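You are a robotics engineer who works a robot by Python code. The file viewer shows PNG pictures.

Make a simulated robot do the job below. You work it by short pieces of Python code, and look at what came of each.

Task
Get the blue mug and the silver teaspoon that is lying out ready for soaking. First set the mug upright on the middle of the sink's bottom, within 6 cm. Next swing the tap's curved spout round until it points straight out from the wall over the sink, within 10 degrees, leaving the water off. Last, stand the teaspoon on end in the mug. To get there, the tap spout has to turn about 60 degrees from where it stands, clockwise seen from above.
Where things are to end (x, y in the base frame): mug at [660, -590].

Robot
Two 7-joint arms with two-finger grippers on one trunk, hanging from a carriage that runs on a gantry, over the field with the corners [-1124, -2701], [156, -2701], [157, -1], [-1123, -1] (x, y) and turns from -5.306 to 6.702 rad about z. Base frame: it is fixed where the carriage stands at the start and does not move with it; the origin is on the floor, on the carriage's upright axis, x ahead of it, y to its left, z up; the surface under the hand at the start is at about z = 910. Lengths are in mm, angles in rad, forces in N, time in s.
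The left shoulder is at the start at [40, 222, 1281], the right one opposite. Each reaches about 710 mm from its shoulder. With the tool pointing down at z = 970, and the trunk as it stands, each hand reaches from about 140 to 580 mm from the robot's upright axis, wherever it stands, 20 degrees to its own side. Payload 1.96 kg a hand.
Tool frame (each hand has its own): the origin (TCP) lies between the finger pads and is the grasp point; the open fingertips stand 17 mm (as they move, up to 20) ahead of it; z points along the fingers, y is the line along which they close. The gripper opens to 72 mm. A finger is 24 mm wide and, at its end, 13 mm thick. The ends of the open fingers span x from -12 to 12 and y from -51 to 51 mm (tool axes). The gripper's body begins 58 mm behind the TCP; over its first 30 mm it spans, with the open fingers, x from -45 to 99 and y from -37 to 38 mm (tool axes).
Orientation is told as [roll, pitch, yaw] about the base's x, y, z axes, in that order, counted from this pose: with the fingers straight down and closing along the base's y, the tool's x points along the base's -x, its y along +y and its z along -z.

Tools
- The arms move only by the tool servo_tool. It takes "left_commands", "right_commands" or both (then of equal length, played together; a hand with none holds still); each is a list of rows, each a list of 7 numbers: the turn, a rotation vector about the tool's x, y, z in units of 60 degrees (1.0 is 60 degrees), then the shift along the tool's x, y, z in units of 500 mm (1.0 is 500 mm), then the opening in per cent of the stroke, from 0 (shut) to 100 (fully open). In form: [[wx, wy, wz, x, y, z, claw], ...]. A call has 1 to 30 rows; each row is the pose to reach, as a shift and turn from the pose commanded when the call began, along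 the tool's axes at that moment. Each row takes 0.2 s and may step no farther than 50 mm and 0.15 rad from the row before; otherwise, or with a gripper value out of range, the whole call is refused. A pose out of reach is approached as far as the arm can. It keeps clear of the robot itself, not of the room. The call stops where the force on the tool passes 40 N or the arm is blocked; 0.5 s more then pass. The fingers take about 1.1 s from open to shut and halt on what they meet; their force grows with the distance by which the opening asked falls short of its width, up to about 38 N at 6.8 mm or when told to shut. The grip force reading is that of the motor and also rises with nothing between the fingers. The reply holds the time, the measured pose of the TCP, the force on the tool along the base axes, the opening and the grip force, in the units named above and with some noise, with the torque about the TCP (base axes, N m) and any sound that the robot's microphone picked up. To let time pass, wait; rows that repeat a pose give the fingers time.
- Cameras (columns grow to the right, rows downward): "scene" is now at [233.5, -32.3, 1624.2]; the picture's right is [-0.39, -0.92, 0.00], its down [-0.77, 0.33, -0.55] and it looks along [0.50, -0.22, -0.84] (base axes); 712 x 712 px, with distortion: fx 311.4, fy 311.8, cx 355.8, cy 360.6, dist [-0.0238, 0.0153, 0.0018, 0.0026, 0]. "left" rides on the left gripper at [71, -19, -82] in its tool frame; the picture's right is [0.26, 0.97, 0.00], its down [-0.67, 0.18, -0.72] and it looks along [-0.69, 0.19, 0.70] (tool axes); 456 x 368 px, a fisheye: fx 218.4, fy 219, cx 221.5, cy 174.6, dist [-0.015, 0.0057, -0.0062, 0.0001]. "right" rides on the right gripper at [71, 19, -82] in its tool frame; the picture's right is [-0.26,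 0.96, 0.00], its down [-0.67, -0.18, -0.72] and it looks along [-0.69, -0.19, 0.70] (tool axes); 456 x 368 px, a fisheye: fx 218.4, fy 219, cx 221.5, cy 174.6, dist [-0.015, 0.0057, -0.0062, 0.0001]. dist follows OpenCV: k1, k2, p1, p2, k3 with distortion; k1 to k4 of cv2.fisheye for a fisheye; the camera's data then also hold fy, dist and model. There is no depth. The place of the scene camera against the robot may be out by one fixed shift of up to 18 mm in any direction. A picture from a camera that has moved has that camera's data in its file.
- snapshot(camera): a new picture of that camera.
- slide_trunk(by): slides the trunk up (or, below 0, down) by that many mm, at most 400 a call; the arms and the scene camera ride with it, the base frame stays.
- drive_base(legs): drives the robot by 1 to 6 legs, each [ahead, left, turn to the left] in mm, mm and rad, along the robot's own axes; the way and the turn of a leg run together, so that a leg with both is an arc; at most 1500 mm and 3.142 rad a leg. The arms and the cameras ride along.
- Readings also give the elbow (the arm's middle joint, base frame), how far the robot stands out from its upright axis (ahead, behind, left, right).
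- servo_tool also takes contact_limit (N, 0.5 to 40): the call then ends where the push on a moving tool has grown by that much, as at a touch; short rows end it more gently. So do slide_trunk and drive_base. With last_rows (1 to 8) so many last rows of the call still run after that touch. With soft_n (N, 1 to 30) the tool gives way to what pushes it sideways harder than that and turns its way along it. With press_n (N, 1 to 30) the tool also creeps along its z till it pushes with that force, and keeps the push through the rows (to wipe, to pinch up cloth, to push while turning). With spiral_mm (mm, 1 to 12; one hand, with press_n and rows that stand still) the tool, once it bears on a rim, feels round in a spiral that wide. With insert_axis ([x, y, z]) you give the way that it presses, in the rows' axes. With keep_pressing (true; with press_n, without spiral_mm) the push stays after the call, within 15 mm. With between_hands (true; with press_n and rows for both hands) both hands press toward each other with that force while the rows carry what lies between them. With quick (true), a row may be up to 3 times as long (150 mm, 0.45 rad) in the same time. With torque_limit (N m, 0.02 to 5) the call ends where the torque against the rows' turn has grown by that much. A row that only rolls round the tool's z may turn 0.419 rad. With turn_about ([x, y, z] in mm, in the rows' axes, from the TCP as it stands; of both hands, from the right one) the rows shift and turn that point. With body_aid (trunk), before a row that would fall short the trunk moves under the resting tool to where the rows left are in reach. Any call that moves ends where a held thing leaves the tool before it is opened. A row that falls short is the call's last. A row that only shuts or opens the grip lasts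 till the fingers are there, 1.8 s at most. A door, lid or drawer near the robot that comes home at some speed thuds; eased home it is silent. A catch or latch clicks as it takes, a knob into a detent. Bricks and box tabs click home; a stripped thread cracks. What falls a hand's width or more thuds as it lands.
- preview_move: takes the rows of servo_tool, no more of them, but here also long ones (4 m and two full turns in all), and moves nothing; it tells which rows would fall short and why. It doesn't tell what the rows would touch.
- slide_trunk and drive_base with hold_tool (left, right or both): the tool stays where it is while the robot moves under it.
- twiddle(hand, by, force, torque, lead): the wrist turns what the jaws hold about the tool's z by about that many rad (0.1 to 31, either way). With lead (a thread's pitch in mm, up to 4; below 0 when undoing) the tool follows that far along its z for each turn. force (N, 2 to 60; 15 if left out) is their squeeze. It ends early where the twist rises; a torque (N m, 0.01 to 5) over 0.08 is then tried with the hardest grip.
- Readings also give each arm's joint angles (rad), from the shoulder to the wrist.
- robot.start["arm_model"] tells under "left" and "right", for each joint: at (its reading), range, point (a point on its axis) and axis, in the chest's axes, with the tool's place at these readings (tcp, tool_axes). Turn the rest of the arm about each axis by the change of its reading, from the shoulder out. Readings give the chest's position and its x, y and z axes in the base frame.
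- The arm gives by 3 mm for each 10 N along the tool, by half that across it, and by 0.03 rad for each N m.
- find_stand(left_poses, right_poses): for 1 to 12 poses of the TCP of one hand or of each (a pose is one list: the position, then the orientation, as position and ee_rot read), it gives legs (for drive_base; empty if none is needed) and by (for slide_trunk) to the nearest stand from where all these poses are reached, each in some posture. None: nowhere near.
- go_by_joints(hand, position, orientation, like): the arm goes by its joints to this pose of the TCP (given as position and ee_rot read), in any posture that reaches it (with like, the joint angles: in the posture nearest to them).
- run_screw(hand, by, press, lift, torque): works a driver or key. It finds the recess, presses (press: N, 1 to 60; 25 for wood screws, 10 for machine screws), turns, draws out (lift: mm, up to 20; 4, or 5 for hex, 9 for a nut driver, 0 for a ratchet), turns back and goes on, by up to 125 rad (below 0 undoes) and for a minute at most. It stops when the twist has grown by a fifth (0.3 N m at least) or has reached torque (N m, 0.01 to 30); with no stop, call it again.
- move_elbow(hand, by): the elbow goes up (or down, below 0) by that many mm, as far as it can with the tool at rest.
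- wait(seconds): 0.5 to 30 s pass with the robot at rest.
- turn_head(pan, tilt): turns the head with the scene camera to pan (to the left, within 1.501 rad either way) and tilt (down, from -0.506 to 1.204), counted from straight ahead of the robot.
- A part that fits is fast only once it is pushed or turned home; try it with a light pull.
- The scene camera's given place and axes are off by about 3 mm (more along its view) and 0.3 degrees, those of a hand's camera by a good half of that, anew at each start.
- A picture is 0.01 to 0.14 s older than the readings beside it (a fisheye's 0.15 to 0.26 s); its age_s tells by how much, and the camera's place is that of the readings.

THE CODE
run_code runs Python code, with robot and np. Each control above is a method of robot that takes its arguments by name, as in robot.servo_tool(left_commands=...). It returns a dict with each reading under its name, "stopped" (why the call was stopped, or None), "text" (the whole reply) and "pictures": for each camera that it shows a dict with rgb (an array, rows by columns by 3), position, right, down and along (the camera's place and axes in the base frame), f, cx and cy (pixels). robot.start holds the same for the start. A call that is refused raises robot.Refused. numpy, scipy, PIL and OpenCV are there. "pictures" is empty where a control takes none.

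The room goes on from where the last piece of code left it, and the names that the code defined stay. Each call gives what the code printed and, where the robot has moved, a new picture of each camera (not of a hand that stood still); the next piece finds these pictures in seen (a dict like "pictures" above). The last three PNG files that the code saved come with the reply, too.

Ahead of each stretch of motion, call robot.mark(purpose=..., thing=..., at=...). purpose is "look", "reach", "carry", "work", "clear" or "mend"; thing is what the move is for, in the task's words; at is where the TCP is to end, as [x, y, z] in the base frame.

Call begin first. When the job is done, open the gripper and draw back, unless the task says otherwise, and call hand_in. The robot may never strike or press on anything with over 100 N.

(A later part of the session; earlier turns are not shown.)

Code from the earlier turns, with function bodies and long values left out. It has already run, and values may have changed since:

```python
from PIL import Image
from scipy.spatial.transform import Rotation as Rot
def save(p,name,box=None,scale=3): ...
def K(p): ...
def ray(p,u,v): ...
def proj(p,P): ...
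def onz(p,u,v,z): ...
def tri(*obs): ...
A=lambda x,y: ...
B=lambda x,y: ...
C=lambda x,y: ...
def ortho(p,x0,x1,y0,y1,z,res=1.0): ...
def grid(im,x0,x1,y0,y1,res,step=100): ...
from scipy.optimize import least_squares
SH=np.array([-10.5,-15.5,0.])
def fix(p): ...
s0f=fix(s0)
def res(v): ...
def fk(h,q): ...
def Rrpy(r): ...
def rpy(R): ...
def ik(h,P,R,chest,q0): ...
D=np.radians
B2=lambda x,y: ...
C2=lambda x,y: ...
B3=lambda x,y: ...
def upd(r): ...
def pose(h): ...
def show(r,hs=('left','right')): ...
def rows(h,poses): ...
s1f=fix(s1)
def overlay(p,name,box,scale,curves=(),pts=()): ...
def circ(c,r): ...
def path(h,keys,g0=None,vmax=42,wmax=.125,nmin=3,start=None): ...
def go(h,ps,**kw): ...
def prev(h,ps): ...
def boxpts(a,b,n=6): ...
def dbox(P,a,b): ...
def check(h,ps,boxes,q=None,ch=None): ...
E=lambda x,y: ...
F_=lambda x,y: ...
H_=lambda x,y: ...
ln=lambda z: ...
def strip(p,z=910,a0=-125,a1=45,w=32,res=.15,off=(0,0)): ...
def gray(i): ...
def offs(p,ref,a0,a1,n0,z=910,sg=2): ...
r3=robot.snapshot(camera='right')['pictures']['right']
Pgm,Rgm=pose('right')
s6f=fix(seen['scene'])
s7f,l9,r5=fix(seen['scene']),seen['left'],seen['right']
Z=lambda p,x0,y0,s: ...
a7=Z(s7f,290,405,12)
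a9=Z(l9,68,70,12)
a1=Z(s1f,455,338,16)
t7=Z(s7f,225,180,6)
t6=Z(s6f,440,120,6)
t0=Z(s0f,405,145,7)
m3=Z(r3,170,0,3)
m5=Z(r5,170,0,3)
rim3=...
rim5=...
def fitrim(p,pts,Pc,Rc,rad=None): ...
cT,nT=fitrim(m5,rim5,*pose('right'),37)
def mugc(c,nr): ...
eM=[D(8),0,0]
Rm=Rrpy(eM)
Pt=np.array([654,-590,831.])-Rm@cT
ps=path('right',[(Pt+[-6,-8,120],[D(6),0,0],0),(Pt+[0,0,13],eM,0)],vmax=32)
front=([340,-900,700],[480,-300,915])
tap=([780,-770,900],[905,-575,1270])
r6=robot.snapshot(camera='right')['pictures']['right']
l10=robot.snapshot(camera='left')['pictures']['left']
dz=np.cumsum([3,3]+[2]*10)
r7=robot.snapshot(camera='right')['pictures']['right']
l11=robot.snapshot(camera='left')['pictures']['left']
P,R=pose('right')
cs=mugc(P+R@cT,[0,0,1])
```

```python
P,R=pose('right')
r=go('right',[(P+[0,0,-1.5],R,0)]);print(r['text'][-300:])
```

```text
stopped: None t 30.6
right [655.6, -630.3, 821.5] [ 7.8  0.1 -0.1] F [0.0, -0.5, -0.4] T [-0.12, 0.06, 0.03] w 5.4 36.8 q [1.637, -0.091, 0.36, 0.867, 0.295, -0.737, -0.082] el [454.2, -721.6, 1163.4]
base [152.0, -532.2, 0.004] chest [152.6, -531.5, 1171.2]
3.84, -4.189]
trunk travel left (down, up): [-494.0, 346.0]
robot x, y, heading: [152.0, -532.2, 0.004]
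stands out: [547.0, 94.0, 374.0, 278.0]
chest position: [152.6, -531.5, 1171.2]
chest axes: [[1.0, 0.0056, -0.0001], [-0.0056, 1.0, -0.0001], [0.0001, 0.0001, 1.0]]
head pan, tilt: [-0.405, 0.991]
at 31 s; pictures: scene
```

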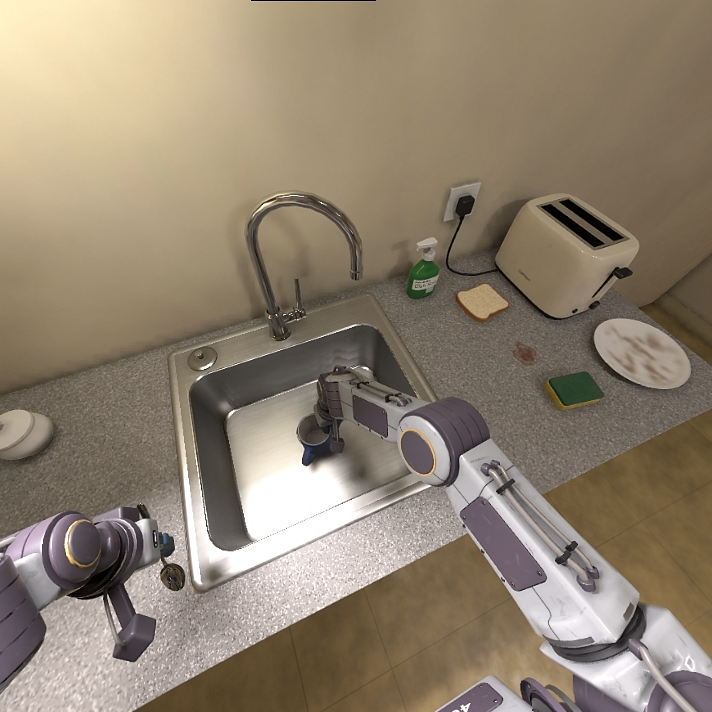

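```python
P,R=pose('right')
robot.mark(purpose='clear',thing='blue mug',at=[655,-636,880])
r=go('right',[(P,R,42)])
AX=np.array([890,-590.,0]);RS=191;ZS=1142
def noz(a): return AX+[RS*np.cos(D(a)),RS*np.sin(D(a)),ZS]
eT=[0,D(-85),D(50)];Rt=Rrpy(eT);Ppre=noz(240)-62*Rt[:,2];print(Ppre)
P,R=pose('right')
ps=path('right',[(P+[0,-6,60],[D(7),D(-2),D(1)],45),([672,-725,1040],[D(2),D(-45),D(27)],68),(Ppre,eT,78)],vmax=42,wmax=.13)
nzb=([783,-767,1105],[807,-743,1260]);side=([340,-1200,700],[950,-815,915])
check('right',ps,[front,nzb,side]);prev('right',ps)
l12=robot.snapshot(camera='left')['pictures']['left']
Image.fromarray(np.hstack([overlay(p,None,(30,40,130,144),7) for p in(l11,l12)])).save('a.png')
```

```text
stopped: None t 31.6
right [655.2, -629.5, 819.3] [ 7.8  0.1 -0.1] F [-0.1, -0.1, -0.2] T [-0.01, 0.02, 0.01] w 30.1 0.2 q [1.634, -0.091, 0.358, 0.866, 0.295, -0.737, -0.082] el [449.6, -722.2, 1161.6]
base [152.0, -532.2, 0.004] chest [152.7, -531.3, 1171.2]
[ 754.799 -802.725 1147.404]
[ 655. -631.  835.] [ 8. -0.  0.] 43 hand 76 arm 128 err 0.0 [ 1.69 -0.09  0.37  0.92  0.3  -0.73 -0.08]
[ 655. -634.  867.] [ 7. -1.  1.] 44 hand 76 arm 116 err 0.0 [ 1.81 -0.06  0.39  1.05  0.32 -0.71 -0.08]
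[ 656. -642.  906.] [ 6. -5.  3.] 47 hand 84 arm 110 err 0.0 [ 1.96 -0.02  0.4   1.21  0.33 -0.65 -0.1 ]
[ 657. -655.  938.] [  5. -11.   6.] 52 hand 93 arm 115 err 0.0 [ 2.1   0.03  0.39  1.37  0.3  -0.54 -0.16]
[ 659. -668.  960.] [  5. -17.  10.] 55 hand 99 arm 124 err 0.0 [ 2.2   0.08  0.37  1.5   0.27 -0.42 -0.23]
[ 661. -680.  979.] [  4. -23.  14.] 58 hand 103 arm 133 err 0.0 [ 2.27  0.14  0.34  1.61  0.22 -0.31 -0.31]
[ 664. -693.  996.] [  3. -29.  17.] 61 hand 104 arm 142 err 0.0 [ 2.34  0.21  0.31  1.69  0.16 -0.21 -0.4 ]
[ 666. -705. 1012.] [  3. -35.  21.] 64 hand 100 arm 151 err 0.0 [ 2.39  0.28  0.27  1.75  0.08 -0.12 -0.52]
[ 670. -718. 1029.] [  2. -41.  25.] 67 hand 100 arm 159 err 0.0 [ 2.43  0.37  0.23  1.79 -0.01 -0.07 -0.64]
[ 674. -730. 1048.] [  2. -48.  29.] 69 hand 98 arm 165 err 0.0 [ 2.46  0.46  0.19  1.81 -0.11 -0.05 -0.77]
[ 681. -743. 1067.] [  1. -54.  32.] 71 hand 82 arm 169 err 0.0 [ 2.47  0.54  0.16  1.78 -0.22 -0.07 -0.88]
[ 692. -755. 1085.] [  1. -60.  36.] 73 hand 67 arm 170 err 0.0 [ 2.45  0.62  0.15  1.71 -0.33 -0.13 -0.97]
[ 705. -767. 1102.] [  1. -66.  39.] 74 hand 57 arm 168 err 0.0 [ 2.39  0.69  0.18  1.6  -0.45 -0.21 -1.03]
[ 721. -779. 1118.] [  0. -73.  43.] 76 hand 50 arm 166 err 0.0 [ 2.28  0.74  0.25  1.44 -0.57 -0.31 -1.03]
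[ 737. -791. 1133.] [  0. -79.  46.] 77 hand 47 arm 164 err 0.0 [ 2.11  0.77  0.38  1.23 -0.7  -0.43 -0.99]
[ 749. -799. 1143.] [  0. -83.  49.] 78 hand 45 arm 163 err 0.0 [ 1.96  0.77  0.53  1.03 -0.79 -0.53 -0.93]
[ 755. -803. 1147.] [ -0. -85.  50.] 78 hand 45 arm 163 err 0.0 [ 1.86  0.76  0.64  0.91 -0.83 -0.59 -0.9 ]
every row is in reach
at 32 s; pictures: scene, right, a.png
```

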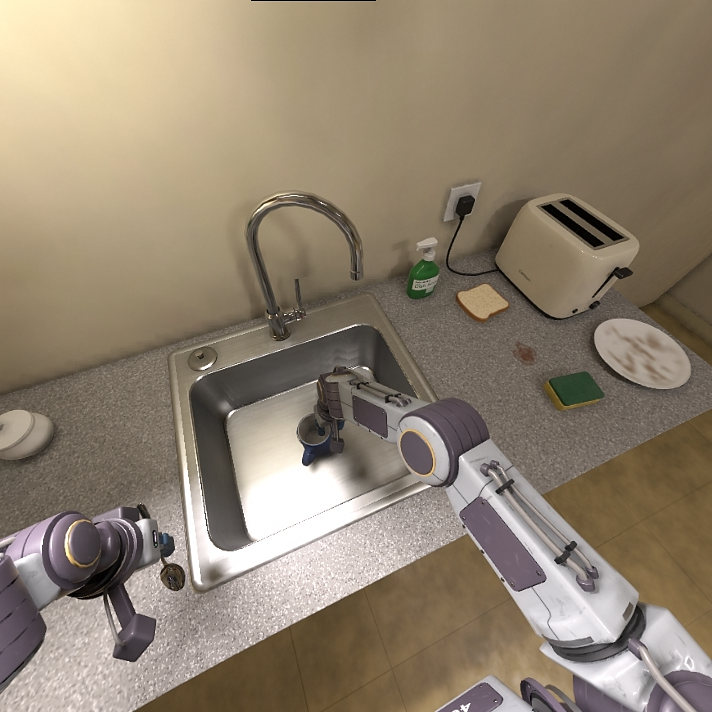

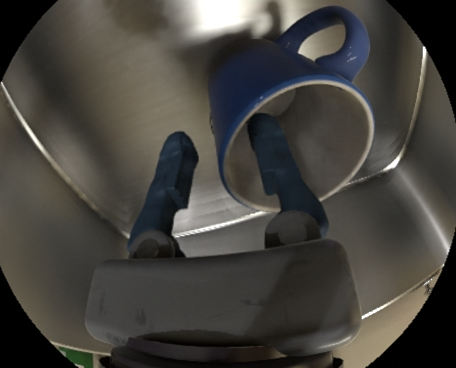

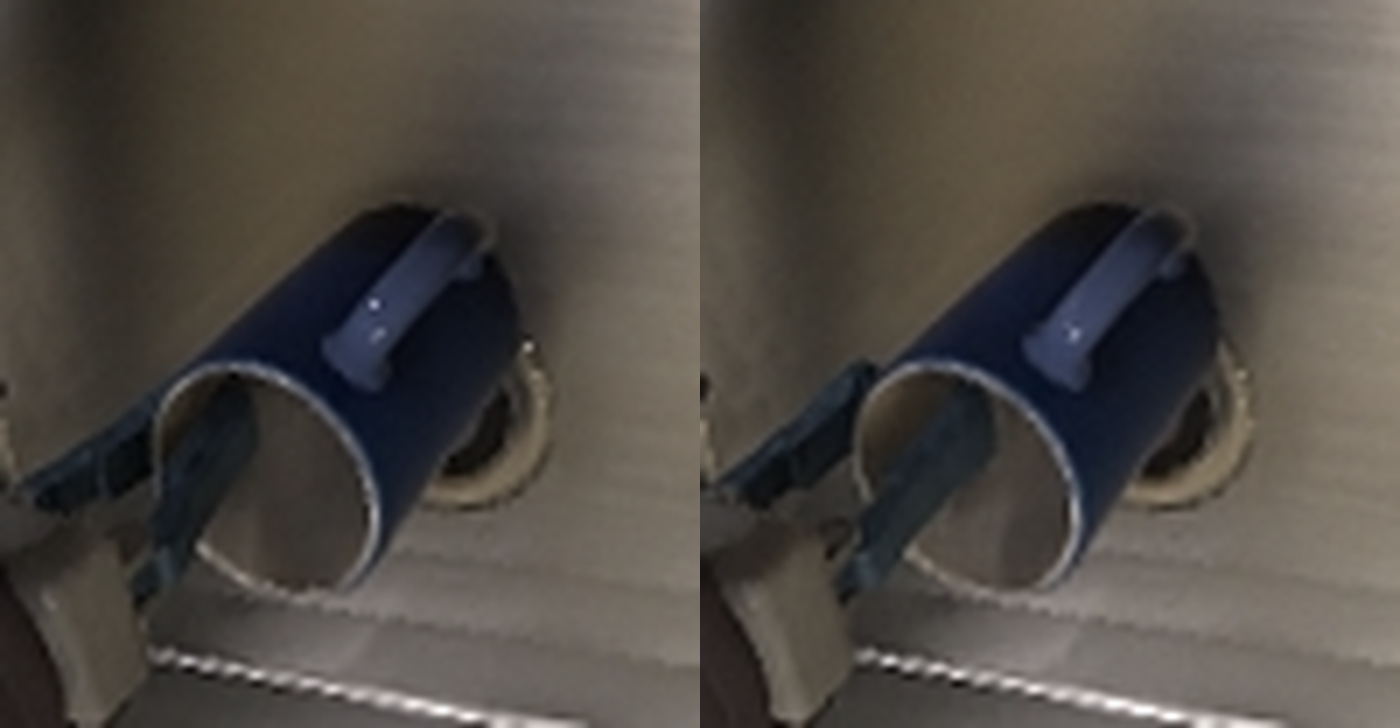

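```python
robot.mark(purpose='reach',thing="tap's curved spout",at=[float(v) for v in noz(240)])
r=go('right',ps)
r8=robot.snapshot(camera='right')['pictures']['right'];s9f=fix(robot.snapshot(camera='scene')['pictures']['scene']);l13=robot.snapshot(camera='left')['pictures']['left']
def spout(a,ax=None,rs=None,zc=1158):
    ax=AX if ax is None else ax; rs=RS if rs is None else rs
    d=np.array([np.cos(D(a)),np.sin(D(a)),0]);t=np.linspace(np.pi,0,25)
    pts=[(0,z) for z in np.linspace(912,zc,8)]+list(zip(rs/2*(1+np.cos(t)),zc+rs/2*np.sin(t)))+[(rs,1130),(rs,1108)]
    return np.array([ax+d*q+[0,0,z] for q,z in pts])
overlay(r8,'a.png',(100,0,380,300),3.3,[spout(240)]);overlay(s9f,'b.png',(225,160,465,360),4,[spout(240)]);
```

```text
stopped: None t 35.7
right [755.1, -802.0, 1147.4] [ -1.5 -85.   51.4] F [0.1, -0.1, 0.3] T [-0.01, -0.02, 0.04] w 54.6 0.1 q [1.883, 0.763, 0.586, 0.927, -0.857, -0.565, -0.881] el [389.7, -923.6, 1209.8]
base [152.0, -532.2, 0.004] chest [152.7, -531.3, 1171.2]
at 36 s; pictures: scene, right, a.png, b.png
```

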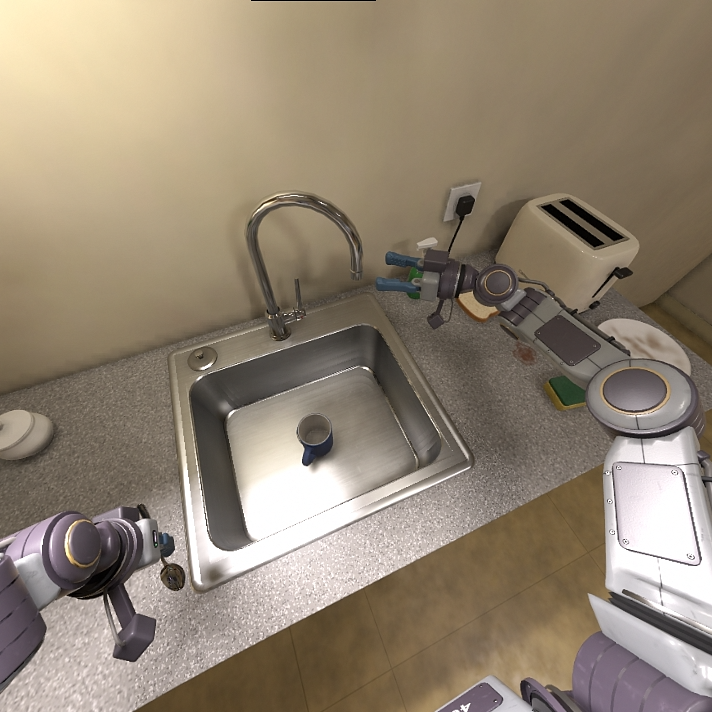

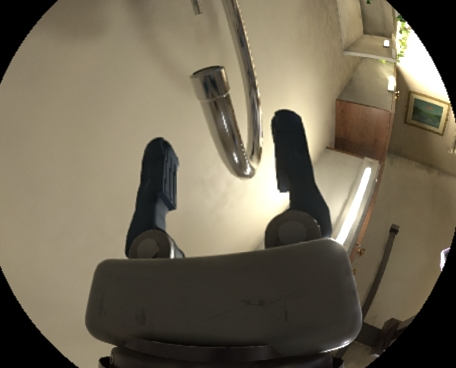

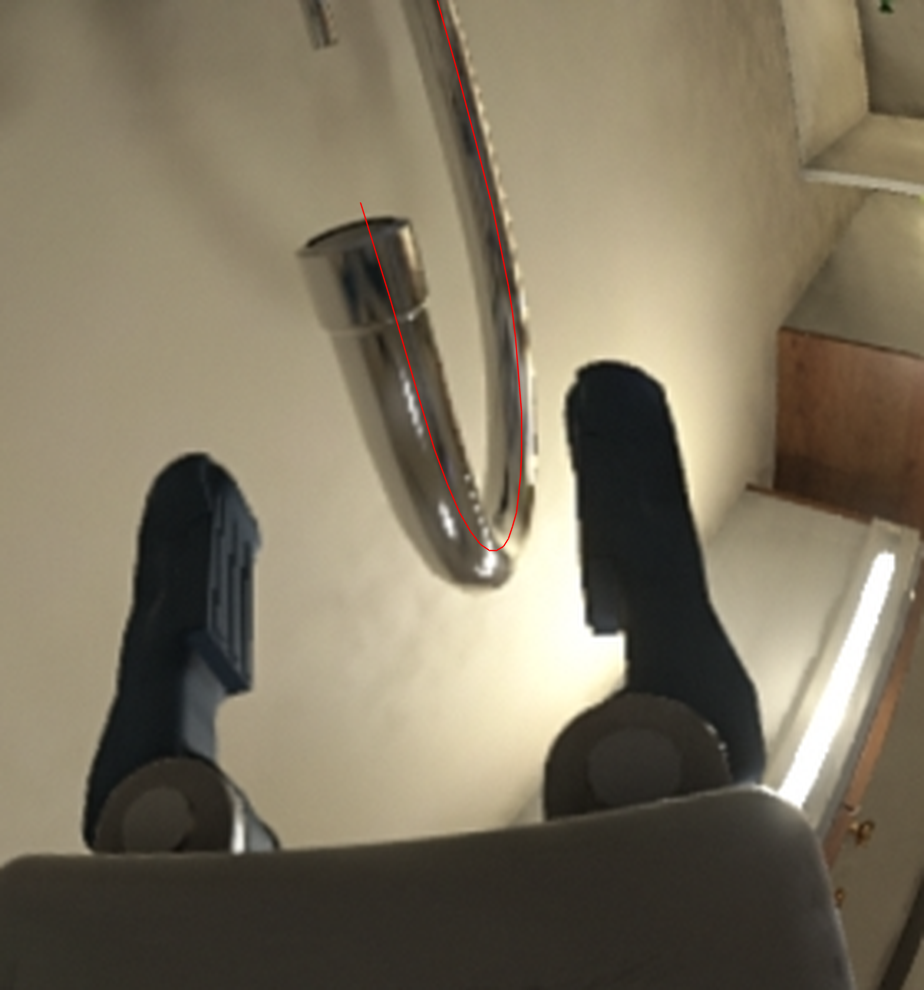

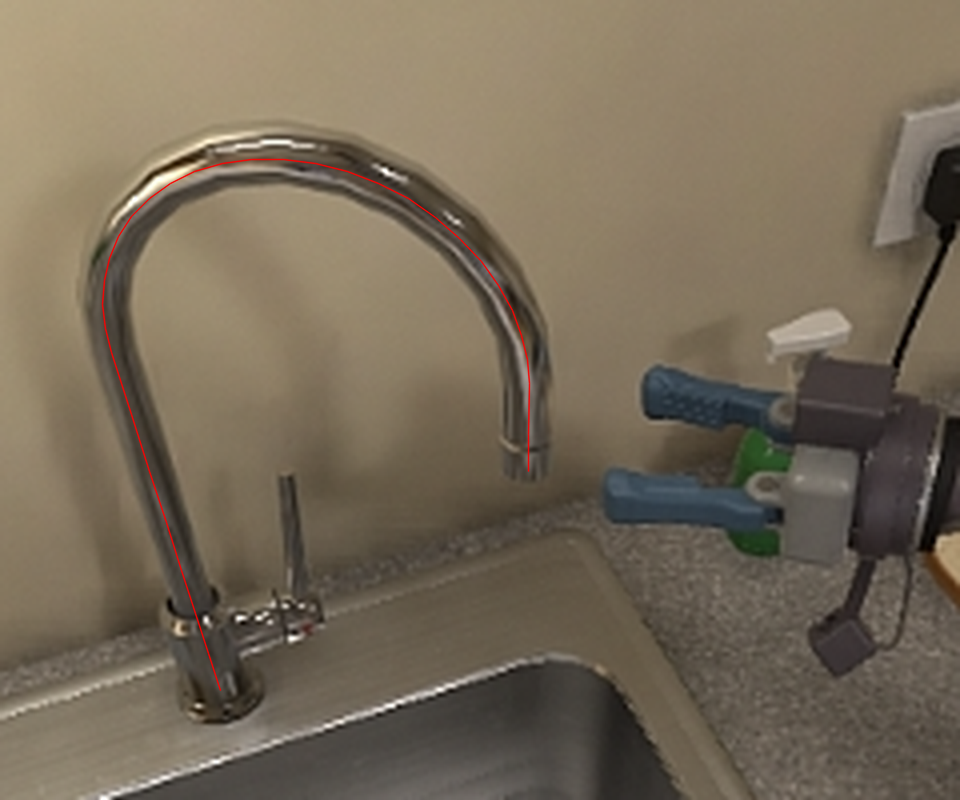

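```python
q8=Z(r8,100,0,3.3);q9=Z(s9f,225,160,4)
print('nozzle end',tri(q8(355,236),q9(526,468)))
print('ring',tri(q8(376,312),q9(526,440)))
print('lever',tri(q8(325,45),q9(287,476)),tri(q8(325,45),(l13,39,260)))
print('collar',tri(q9(192,599),(l13,70,237)))
P,R=pose('right')
print('tips',[ (proj(s9f,P+R@np.array([0,s*35,13]))[0]+.5-[225,160])*4 for s in(1,-1)])
o,d1=ray(*q8(335,337));o,d2=ray(*q8(427,312));X=tri(q8(376,312),q9(526,440))[0];print('tube dia',np.linalg.norm(X-o)*np.arccos(d1@d2))
AX=np.array([890,-592.,0])
overlay(l13,'a.png',(10,185,130,345),6,[spout(240,zc=1162)]);overlay(r8,'b.png',(150,0,300,200),4,[spout(240,zc=1162)]);
```

```text
nozzle end (array([ 795.1, -756. , 1112.7]), [3.2, 3.2])
ring (array([ 794.9, -756.4, 1129.9]), [3.7, 3.7])
lever (array([ 890.1, -658.5, 1063.3]), [2.7, 2.7]) (array([ 897.4, -654.1, 1064.2]), [0.4, 0.4])
collar (array([ 900.8, -591.1,  982.7]), [0.1, 0.1])
tips [array([611.769, 478.502]), array([651.646, 377.149])]
tube dia 20.481715552753087
at 36 s; pictures: a.png, b.png
```

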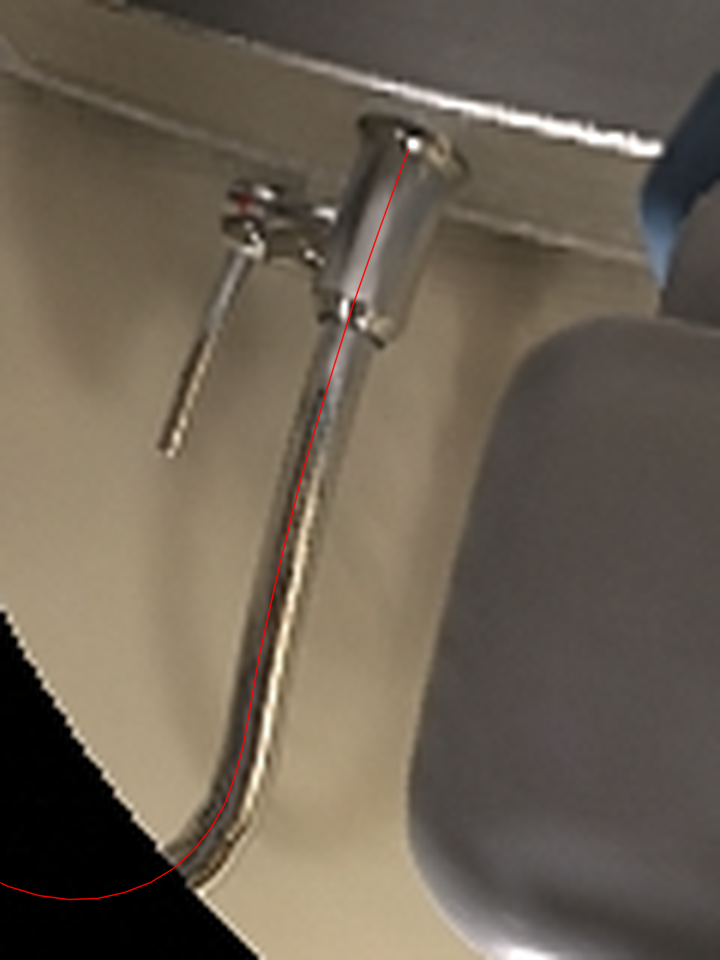

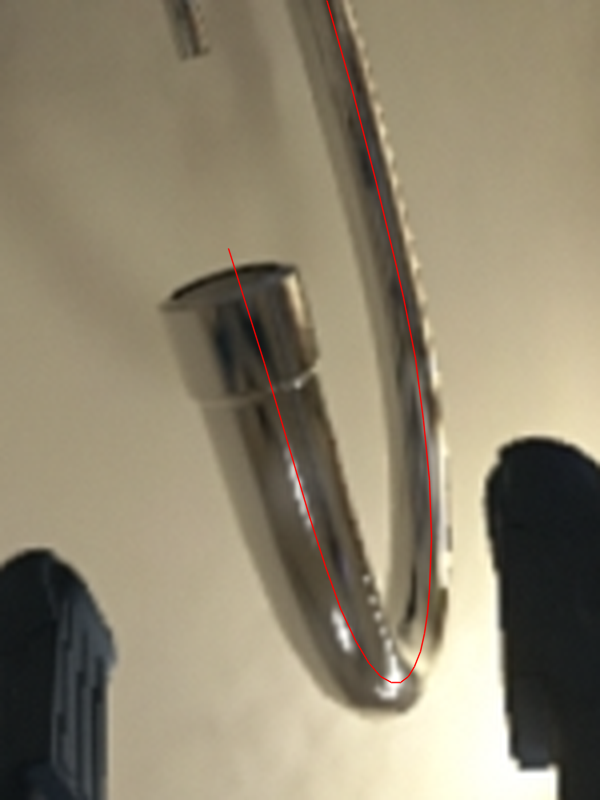

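```python
AX=np.array([895,-590.,0]);RS=192;ZS=1150
Pg=noz(240)+1*Rt[:,2];print(Pg)
P,R=pose('right')
ps=[(P+(Pg-P)*f,Rt,g) for f,g in((.2,74),(.52,66),(.8,56),(.95,47),(1,38),(1,27))]
sw=[]
for f in np.cumsum([.3,.7]+[1]*9+[.7,.3])/11:
    Rr=Rrpy([0,D(-85),D(50-50*f)]);sw.append((noz(240-60.3*f)+Rr[:,2],Rr,27))
check('right',ps+sw,[([880,-665,900],[905,-575,1070])]);prev('right',ps+sw)
r=go('right',ps)
r9=robot.snapshot(camera='right')['pictures']['right'];overlay(r9,'a.png',(100,0,380,300),3)
overlay(fix(robot.snapshot(camera='scene')['pictures']['scene']),'b.png',(300,200,440,340),6);
```

```text
[ 799.64  -755.514 1149.913]
[ 764. -793. 1148.] [  0. -85.  50.] 74 hand 186 arm 302 err 0.0 [ 1.83  0.71  0.65  0.85 -0.84 -0.58 -0.86]
[ 778. -778. 1149.] [  0. -85.  50.] 66 hand 167 arm 283 err 0.0 [ 1.77  0.65  0.72  0.75 -0.81 -0.61 -0.85]
[ 791. -765. 1149.] [  0. -85.  50.] 56 hand 151 arm 265 err 0.0 [ 1.71  0.58  0.8   0.64 -0.77 -0.64 -0.85]
[ 797. -758. 1150.] [  0. -85.  50.] 47 hand 142 arm 256 err 0.0 [ 1.68  0.55  0.85  0.58 -0.74 -0.68 -0.85]
[ 800. -756. 1150.] [  0. -85.  50.] 38 hand 140 arm 253 err 0.0 [ 1.67  0.53  0.87  0.55 -0.73 -0.69 -0.86]
[ 800. -756. 1150.] [  0. -85.  50.] 27 hand 140 arm 253 err 0.0 [ 1.67  0.53  0.87  0.55 -0.73 -0.69 -0.86]
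[ 795. -753. 1150.] [  0. -85.  49.] 27 hand 141 arm 254 err 0.0 [ 1.76  0.58  0.76  0.72 -0.73 -0.57 -0.88]
[ 784. -746. 1150.] [  0. -85.  45.] 27 hand 143 arm 257 err 0.0 [ 1.9   0.64  0.64  1.   -0.66 -0.38 -0.96]
[ 770. -734. 1150.] [  0. -85.  41.] 27 hand 146 arm 261 err 0.0 [ 2.04  0.68  0.57  1.26 -0.58 -0.18 -1.04]
[ 757. -722. 1150.] [  0. -85.  36.] 27 hand 150 arm 266 err 0.0 [ 2.13  0.7   0.54  1.45 -0.51  0.01 -1.08]
[ 745. -708. 1150.] [ -0. -85.  32.] 27 hand 154 arm 271 err 0.0 [ 2.19  0.7   0.53  1.6  -0.44  0.18 -1.1 ]
[ 734. -693. 1150.] [  0. -85.  27.] 27 hand 159 arm 276 err 0.0 [ 2.22  0.68  0.55  1.72 -0.36  0.36 -1.09]
[ 725. -677. 1150.] [  0. -85.  23.] 27 hand 164 arm 282 err 0.0 [ 2.24  0.64  0.59  1.8  -0.27  0.53 -1.05]
[ 717. -660. 1150.] [  0. -85.  18.] 27 hand 170 arm 288 err 0.0 [ 2.25  0.59  0.65  1.86 -0.14  0.7  -0.96]
[ 712. -643. 1150.] [  0. -85.  14.] 27 hand 175 arm 295 err 0.0 [ 2.22  0.53  0.75  1.89  0.06  0.84 -0.83]
[ 707. -625. 1150.] [ -0. -85.   9.] 27 hand 181 arm 301 err 0.0 [ 2.16  0.47  0.92  1.88  0.34  0.95 -0.68]
[ 705. -607. 1150.] [ -0. -85.   5.] 27 hand 186 arm 305 err 0.0 [ 2.04  0.4   1.13  1.82  0.67  1.05 -0.53]
[ 704. -594. 1150.] [  0. -85.   1.] 27 hand 189 arm 306 err 0.0 [ 1.95  0.33  1.28  1.75  0.88  1.12 -0.44]
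[ 704. -589. 1150.] [  0. -85.   0.] 27 hand 190 arm 306 err 0.0 [ 1.91  0.3   1.33  1.71  0.97  1.14 -0.4 ]
every row is in reach
stopped: None t 37.6
right [798.2, -756.0, 1149.6] [  0.2 -85.2  50.1] F [0.1, 0.0, 0.3] T [-0.01, -0.05, 0.03] w 19.6 0.1 q [1.667, 0.543, 0.855, 0.552, -0.761, -0.682, -0.84] el [432.5, -871.8, 1174.6]
base [152.0, -532.2, 0.004] chest [152.7, -531.3, 1171.2]
at 38 s; pictures: scene, right, a.png, b.png
```

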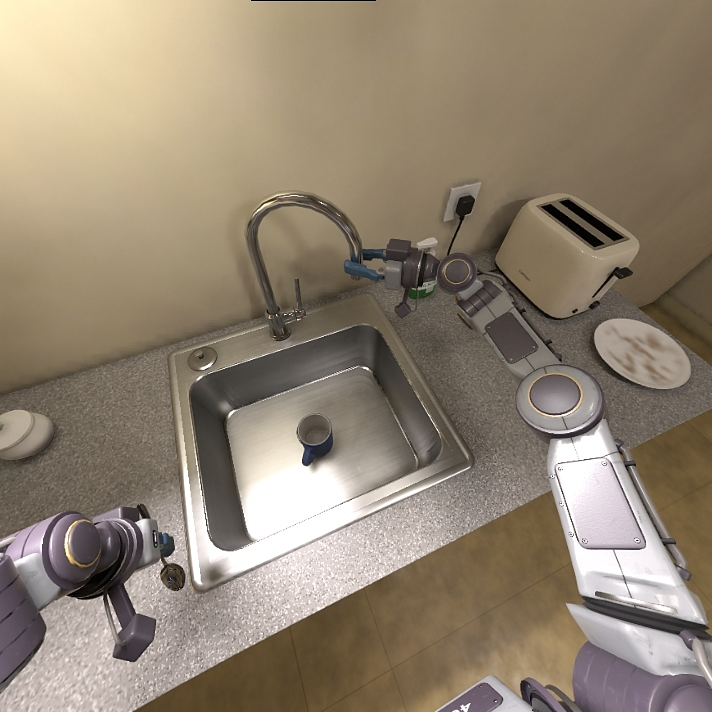

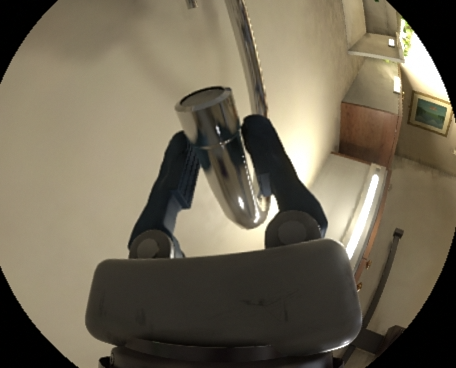

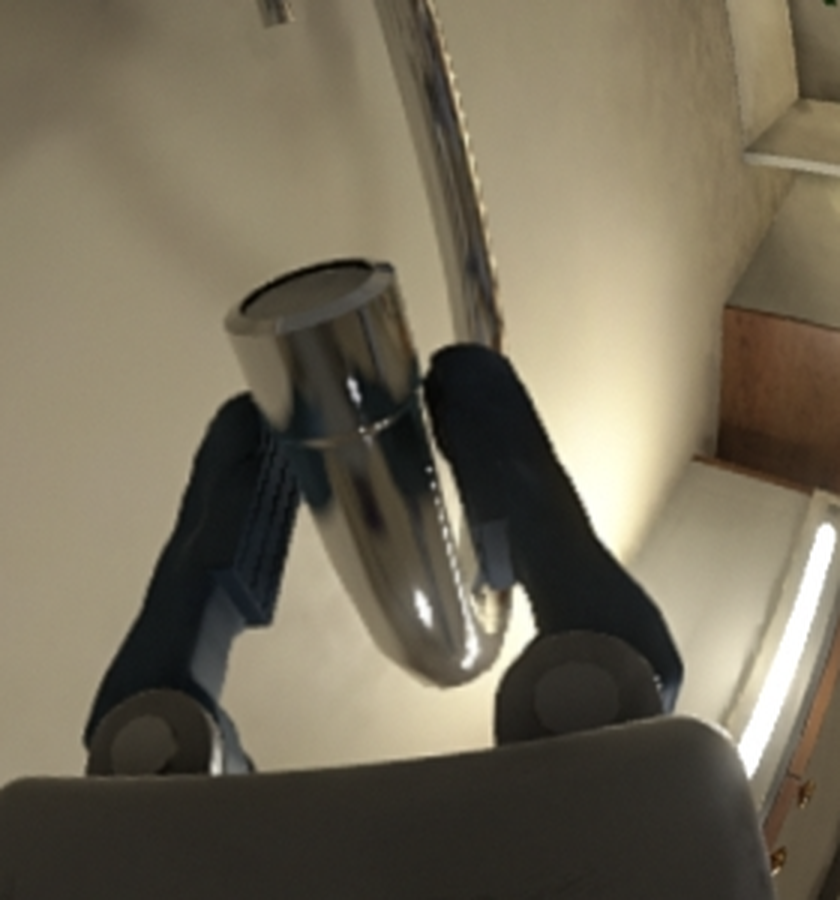

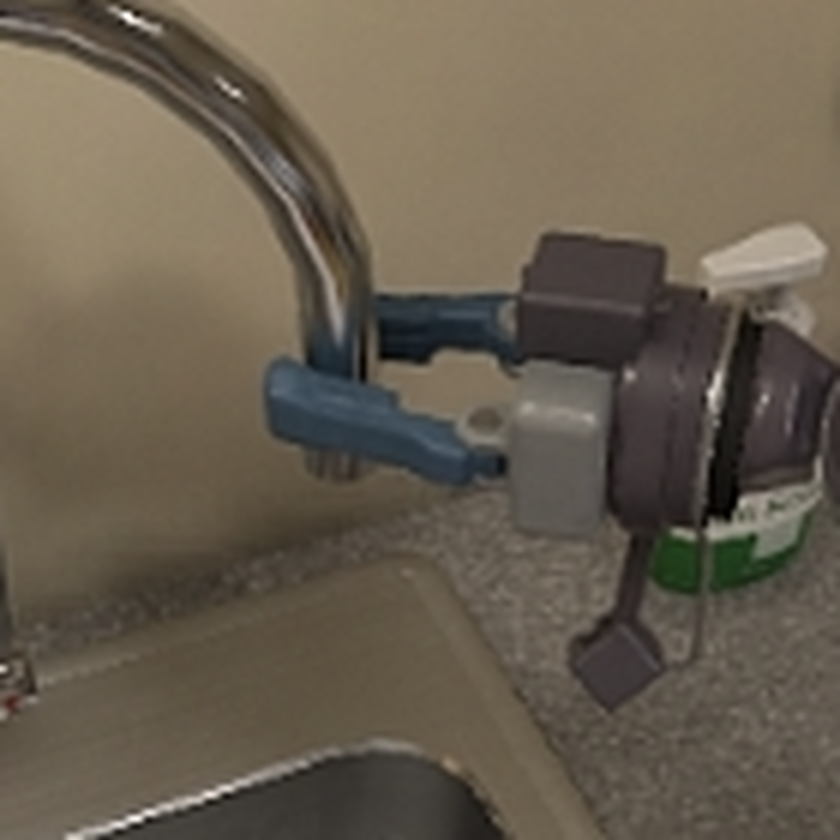

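```python
sw=[]
for f in np.cumsum([.3,.7]+[1]*10+[.7,.3])/12:
    Rr=Rrpy([0,D(-85),D(50-42*f)]);sw.append((noz(240-60.8*f)+Rr[:,2],Rr,27))
robot.mark(purpose='work',thing="tap's curved spout",at=[float(v) for v in sw[-1][0]])
r=go('right',sw);print([l for l in r['text'].split('\n') if 'sound' in l or 'heard' in l])
r10=robot.snapshot(camera='right')['pictures']['right'];overlay(r10,'a.png',(100,0,380,300),3,[spout(180,zc=1166)])
s10f=fix(robot.snapshot(camera='scene')['pictures']['scene']);s10f['position']=s10f['position']+[4,0,7]
overlay(s10f,'b.png',(190,180,370,380),5,[spout(a,zc=1166) for a in(170,180,190)]);
```

```text
stopped: None t 41.1
right [704.6, -586.9, 1150.1] [ -0.8 -84.7   8.7] F [0.1, 0.3, -0.3] T [0.03, 0.0, 0.01] w 19.6 0.4 q [2.173, 0.284, 0.97, 1.801, 0.623, 0.963, -0.375] el [414.5, -804.5, 1303.4]
base [152.0, -532.2, 0.004] chest [152.8, -531.3, 1171.2]
[]
at 41 s; pictures: scene, right, a.png, b.png
```

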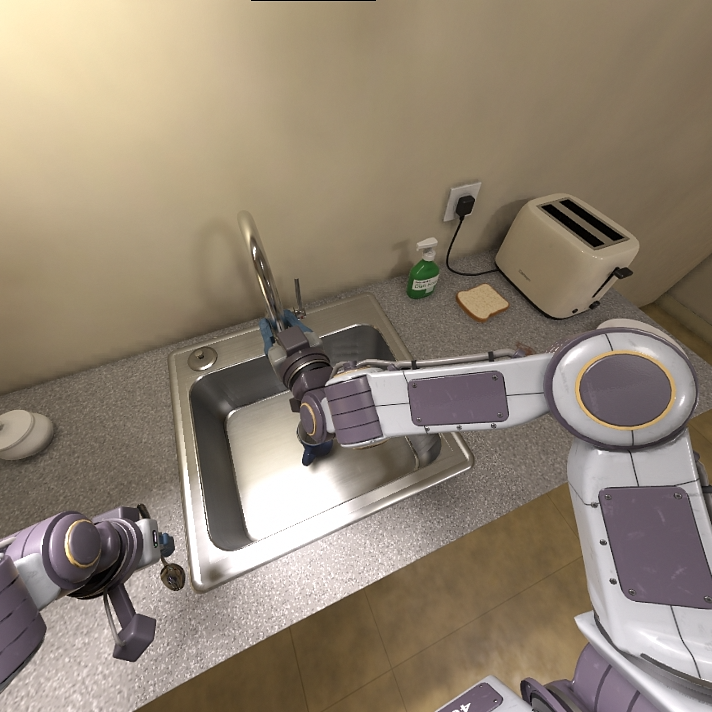

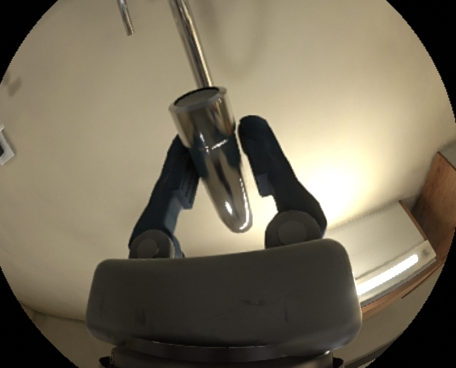

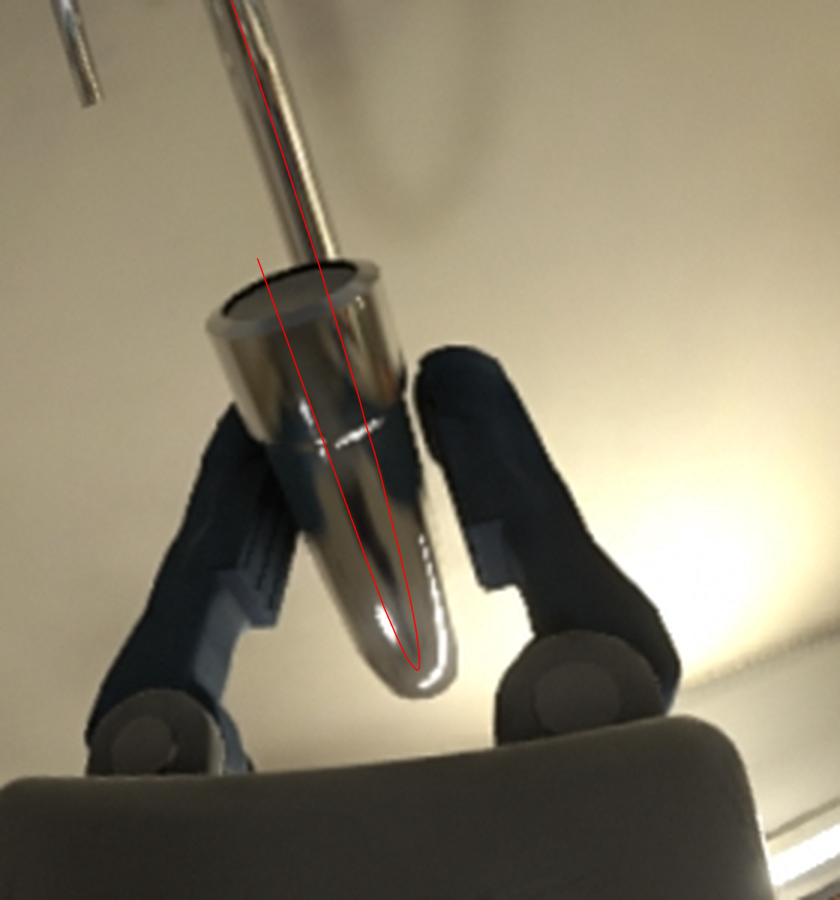

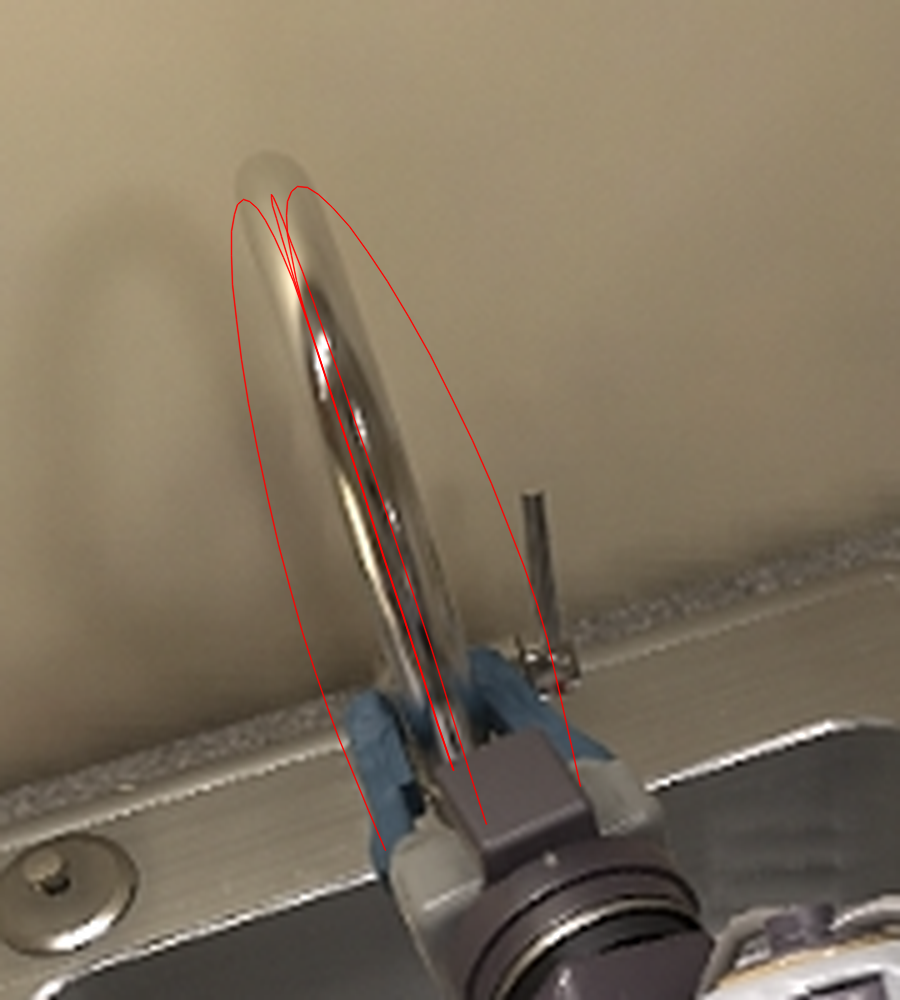

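```python
SH=SH+[4,0,7]
s9g=dict(s9f);s9g['position']=s9f['position']+[4,0,7]
w12=Z(l12,30,40,7)
rimL=[(x-700,y) for x,y in[(857,450),(868,400),(898,370),(935,362),(985,376),(1035,412),(1065,460),(1078,520),(1068,568),(1040,592),(985,594),(935,575)]]
for z in(832,835,838):
    f=least_squares(lambda v:[np.linalg.norm(onz(*w12(*q),z)[:2]-v[:2])-v[2] for q in rimL],[655,-590,37]);print(z,f.x,np.abs(f.fun).max())
print('from the grip',np.array([655.6,-630.3,821.5])+Rrpy([D(7.8),D(.1),D(-.1)])@cT)
MC=np.array([654,-591.5,835.5])
Image.fromarray(np.hstack([overlay(s9g,None,(285,405,345,470),11,mugc(MC,[0,0,1])),overlay(l13,None,(40,60,105,125),11,mugc(MC,[0,0,1]))])).save('a.png')
P,R=pose('right');e=rpy(R)
psR=[(P,R,55)]+path('right',[(P-48*R[:,2]+[0,-3,0],[0,D(-83),D(10)],75),([620,-790,1160],[0,D(-60),D(15)],100)],g0=55)
nzb=([691,-602,1114],[715,-578,1200]);arc=([715,-602,1190],[905,-578,1275])
check('right',psR,[nzb,arc]);prev('right',psR)
psi=D(-22);hd=np.array([np.cos(psi),np.sin(psi),0]);eP=[0,D(-25),psi];Rp=Rrpy(eP);tipT=np.array([55.2,0.3,56.9])
Pabove=MC-12*hd+[0,0,14]-Rp@tipT;Pin=MC-20*hd+[0,0,-87]-Rp@tipT;print(Pabove,Pin)
psL=path('left',[([610,-520,1005],[0,D(-19),D(-15)],0),(Pabove,eP,0)],vmax=38)
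lefts=([340,-362,700],[950,0,915])
check('left',psL+[((Pabove+Pin)/2,Rp,0),(Pin,Rp,0)],[nzb,arc,front,lefts]);prev('left',psL+[(Pin,Rp,0)])
```

```text
832 [ 655.33  -592.806   38.601] 0.8339639877335685
835 [ 652.846 -590.33    38.199] 0.825273731738065
838 [ 650.363 -587.854   37.797] 0.8165837436357464
from the grip [ 654.273 -592.084  836.308]
[ 705. -587. 1150.] [ -1. -85.   9.] 55 hand 0 arm 102 err 0.0 [ 2.17  0.28  0.96  1.8   0.61  0.97 -0.38]
[ 689. -588. 1152.] [ -1. -84.   9.] 62 hand 0 arm 118 err 0.0 [ 2.18  0.31  1.    1.88  0.67  0.99 -0.34]
[ 658. -596. 1154.] [ -0. -83.  10.] 75 hand 31 arm 149 err 0.0 [ 2.22  0.37  1.05  2.03  0.81  1.   -0.24]
[ 637. -630. 1157.] [ -0. -78.  12.] 88 hand 56 arm 173 err 0.0 [ 2.31  0.55  1.03  2.17  0.77  0.89 -0.33]
[ 628. -669. 1159.] [ -0. -74.  13.] 94 hand 75 arm 193 err 0.0 [ 2.37  0.76  1.    2.24  0.7   0.74 -0.5 ]
[ 623. -709. 1159.] [ -0. -69.  14.] 98 hand 102 arm 214 err 0.0 [ 2.43  0.94  0.97  2.25  0.7   0.56 -0.65]
[ 621. -750. 1160.] [ -0. -65.  14.] 99 hand 135 arm 237 err 0.0 [ 2.49  1.09  0.96  2.21  0.74  0.38 -0.79]
[ 620. -777. 1160.] [  0. -62.  15.] 100 hand 158 arm 253 err 0.0 [ 2.53  1.16  0.95  2.16  0.78  0.26 -0.88]
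[ 620. -790. 1160.] [  0. -60.  15.] 100 hand 170 arm 261 err 0.0 [ 2.55  1.19  0.94  2.13  0.81  0.2  -0.92]
every row is in reach
[ 666.851 -597.016  924.397] [ 659.433 -594.019  823.397]
[ 502. -352. 1045.] [-0. -6. -1.] 0 hand 128 arm 247 err 0.0 [ 2.7   0.35  0.53  2.16  0.64 -0.53 -0.04]
[ 517. -377. 1043.] [-0. -8. -3.] 0 hand 126 arm 228 err 0.0 [ 2.65  0.28  0.59  2.1   0.62 -0.51 -0.01]
[ 537. -409. 1039.] [ -0. -10.  -6.] 0 hand 122 arm 198 err 0.0 [ 2.58  0.19  0.64  2.01  0.59 -0.48 -0.  ]
[ 557. -441. 1032.] [ -0. -13.  -8.] 0 hand 122 arm 169 err 0.0 [ 2.52  0.1   0.67  1.9   0.58 -0.46 -0.  ]
[ 577. -471. 1023.] [ -0. -15. -11.] 0 hand 116 arm 141 err 0.0 [ 2.45  0.    0.68  1.79  0.56 -0.43 -0.01]
[ 597. -501. 1013.] [ -0. -18. -13.] 0 hand 91 arm 115 err 0.0 [ 2.37 -0.09  0.69  1.66  0.54 -0.42 -0.04]
[ 617. -530. 1000.] [  0. -20. -16.] 0 hand 73 arm 90 err 0.0 [ 2.29 -0.18  0.67  1.51  0.51 -0.41 -0.06]
[ 635. -556.  979.] [  0. -22. -18.] 0 hand 61 arm 69 err 0.0 [ 2.18 -0.27  0.64  1.36  0.49 -0.4  -0.1 ]
[ 652. -577.  953.] [  0. -23. -20.] 0 hand 58 arm 52 err 0.0 [ 2.06 -0.35  0.59  1.19  0.46 -0.39 -0.13]
[ 662. -591.  934.] [  0. -24. -21.] 0 hand 67 arm 45 err 0.0 [ 1.96 -0.4   0.54  1.07  0.44 -0.39 -0.16]
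[ 667. -597.  924.] [  0. -25. -22.] 0 hand 69 arm 43 err 0.0 [ 1.88 -0.4   0.59  0.97  0.51 -0.38 -0.25]
[ 663. -596.  874.] [  0. -25. -22.] 0 hand 46 arm 72 err 0.0 [ 1.71 -0.4   0.61  0.87  0.56 -0.29 -0.34]
[ 659. -594.  823.] [  0. -25. -22.] 0 hand 37 arm 68 err 0.0 [ 1.47 -0.4   0.72  0.65  0.66 -0.19 -0.58]
left hand would fall short: row 9, 10, 11, 12 (row 9: the arm would meet the other arm; short by 35.0 mm and 0.035 rad; another posture of the arm reaches the last pose; with body_aid the robot looks for a place from which the rows are in reach)
at 41 s; pictures: scene, a.png
```

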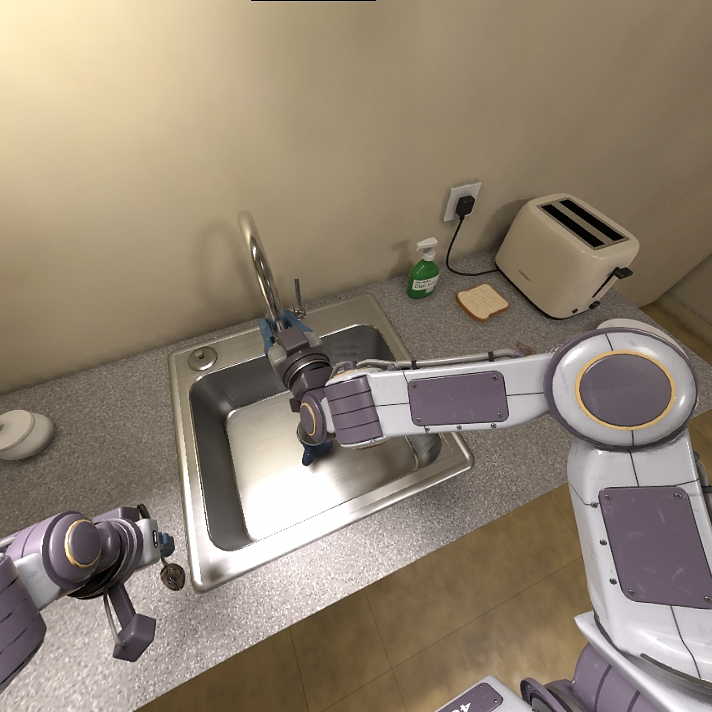

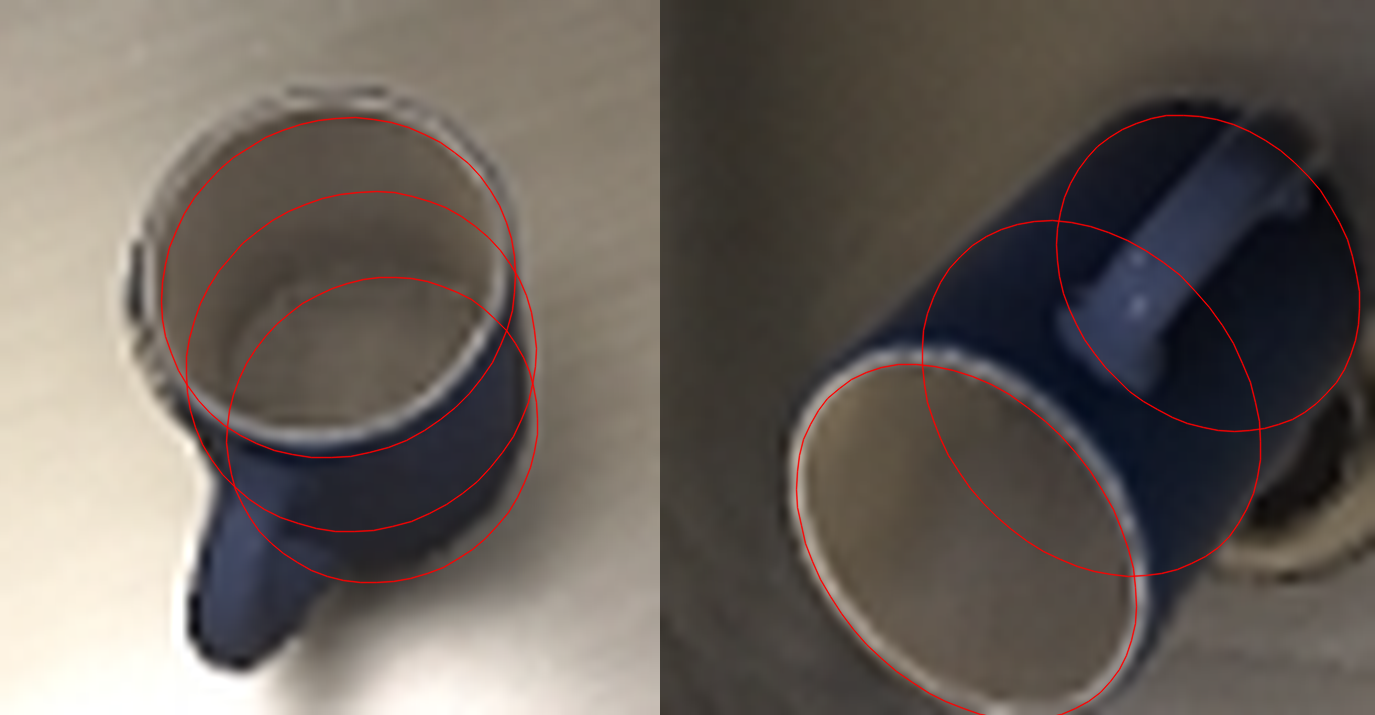

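```python
P,R=pose('right')
psR=[(P,R,55)]+path('right',[(P-48*R[:,2]+[0,-3,0],[0,D(-83),D(10)],75),([610,-810,1140],[0,D(-50),D(15)],100)],g0=55)
prev('right',psR)
robot.mark(purpose='clear',thing="tap's curved spout",at=[610,-810,1140])
r=go('right',psR)
prev('left',psL+[((Pabove+Pin)/2,Rp,0),(Pin,Rp,0),(Pin-[0,0,8],Rp,0)])
```

```text
every row is in reach
stopped: None t 44.1
right [611.6, -808.9, 1140.7] [  0.5 -50.4  14.8] F [-0.9, -0.3, 0.2] T [0.0, 0.0, -0.04] w 69.5 0.0 q [2.601, 1.173, 0.89, 2.059, 0.923, 0.04, -0.932] el [271.8, -985.8, 1264.5]
base [152.0, -532.2, 0.004] chest [153.4, -531.8, 1170.0]
every row is in reach
at 44 s; pictures: scene, right
```

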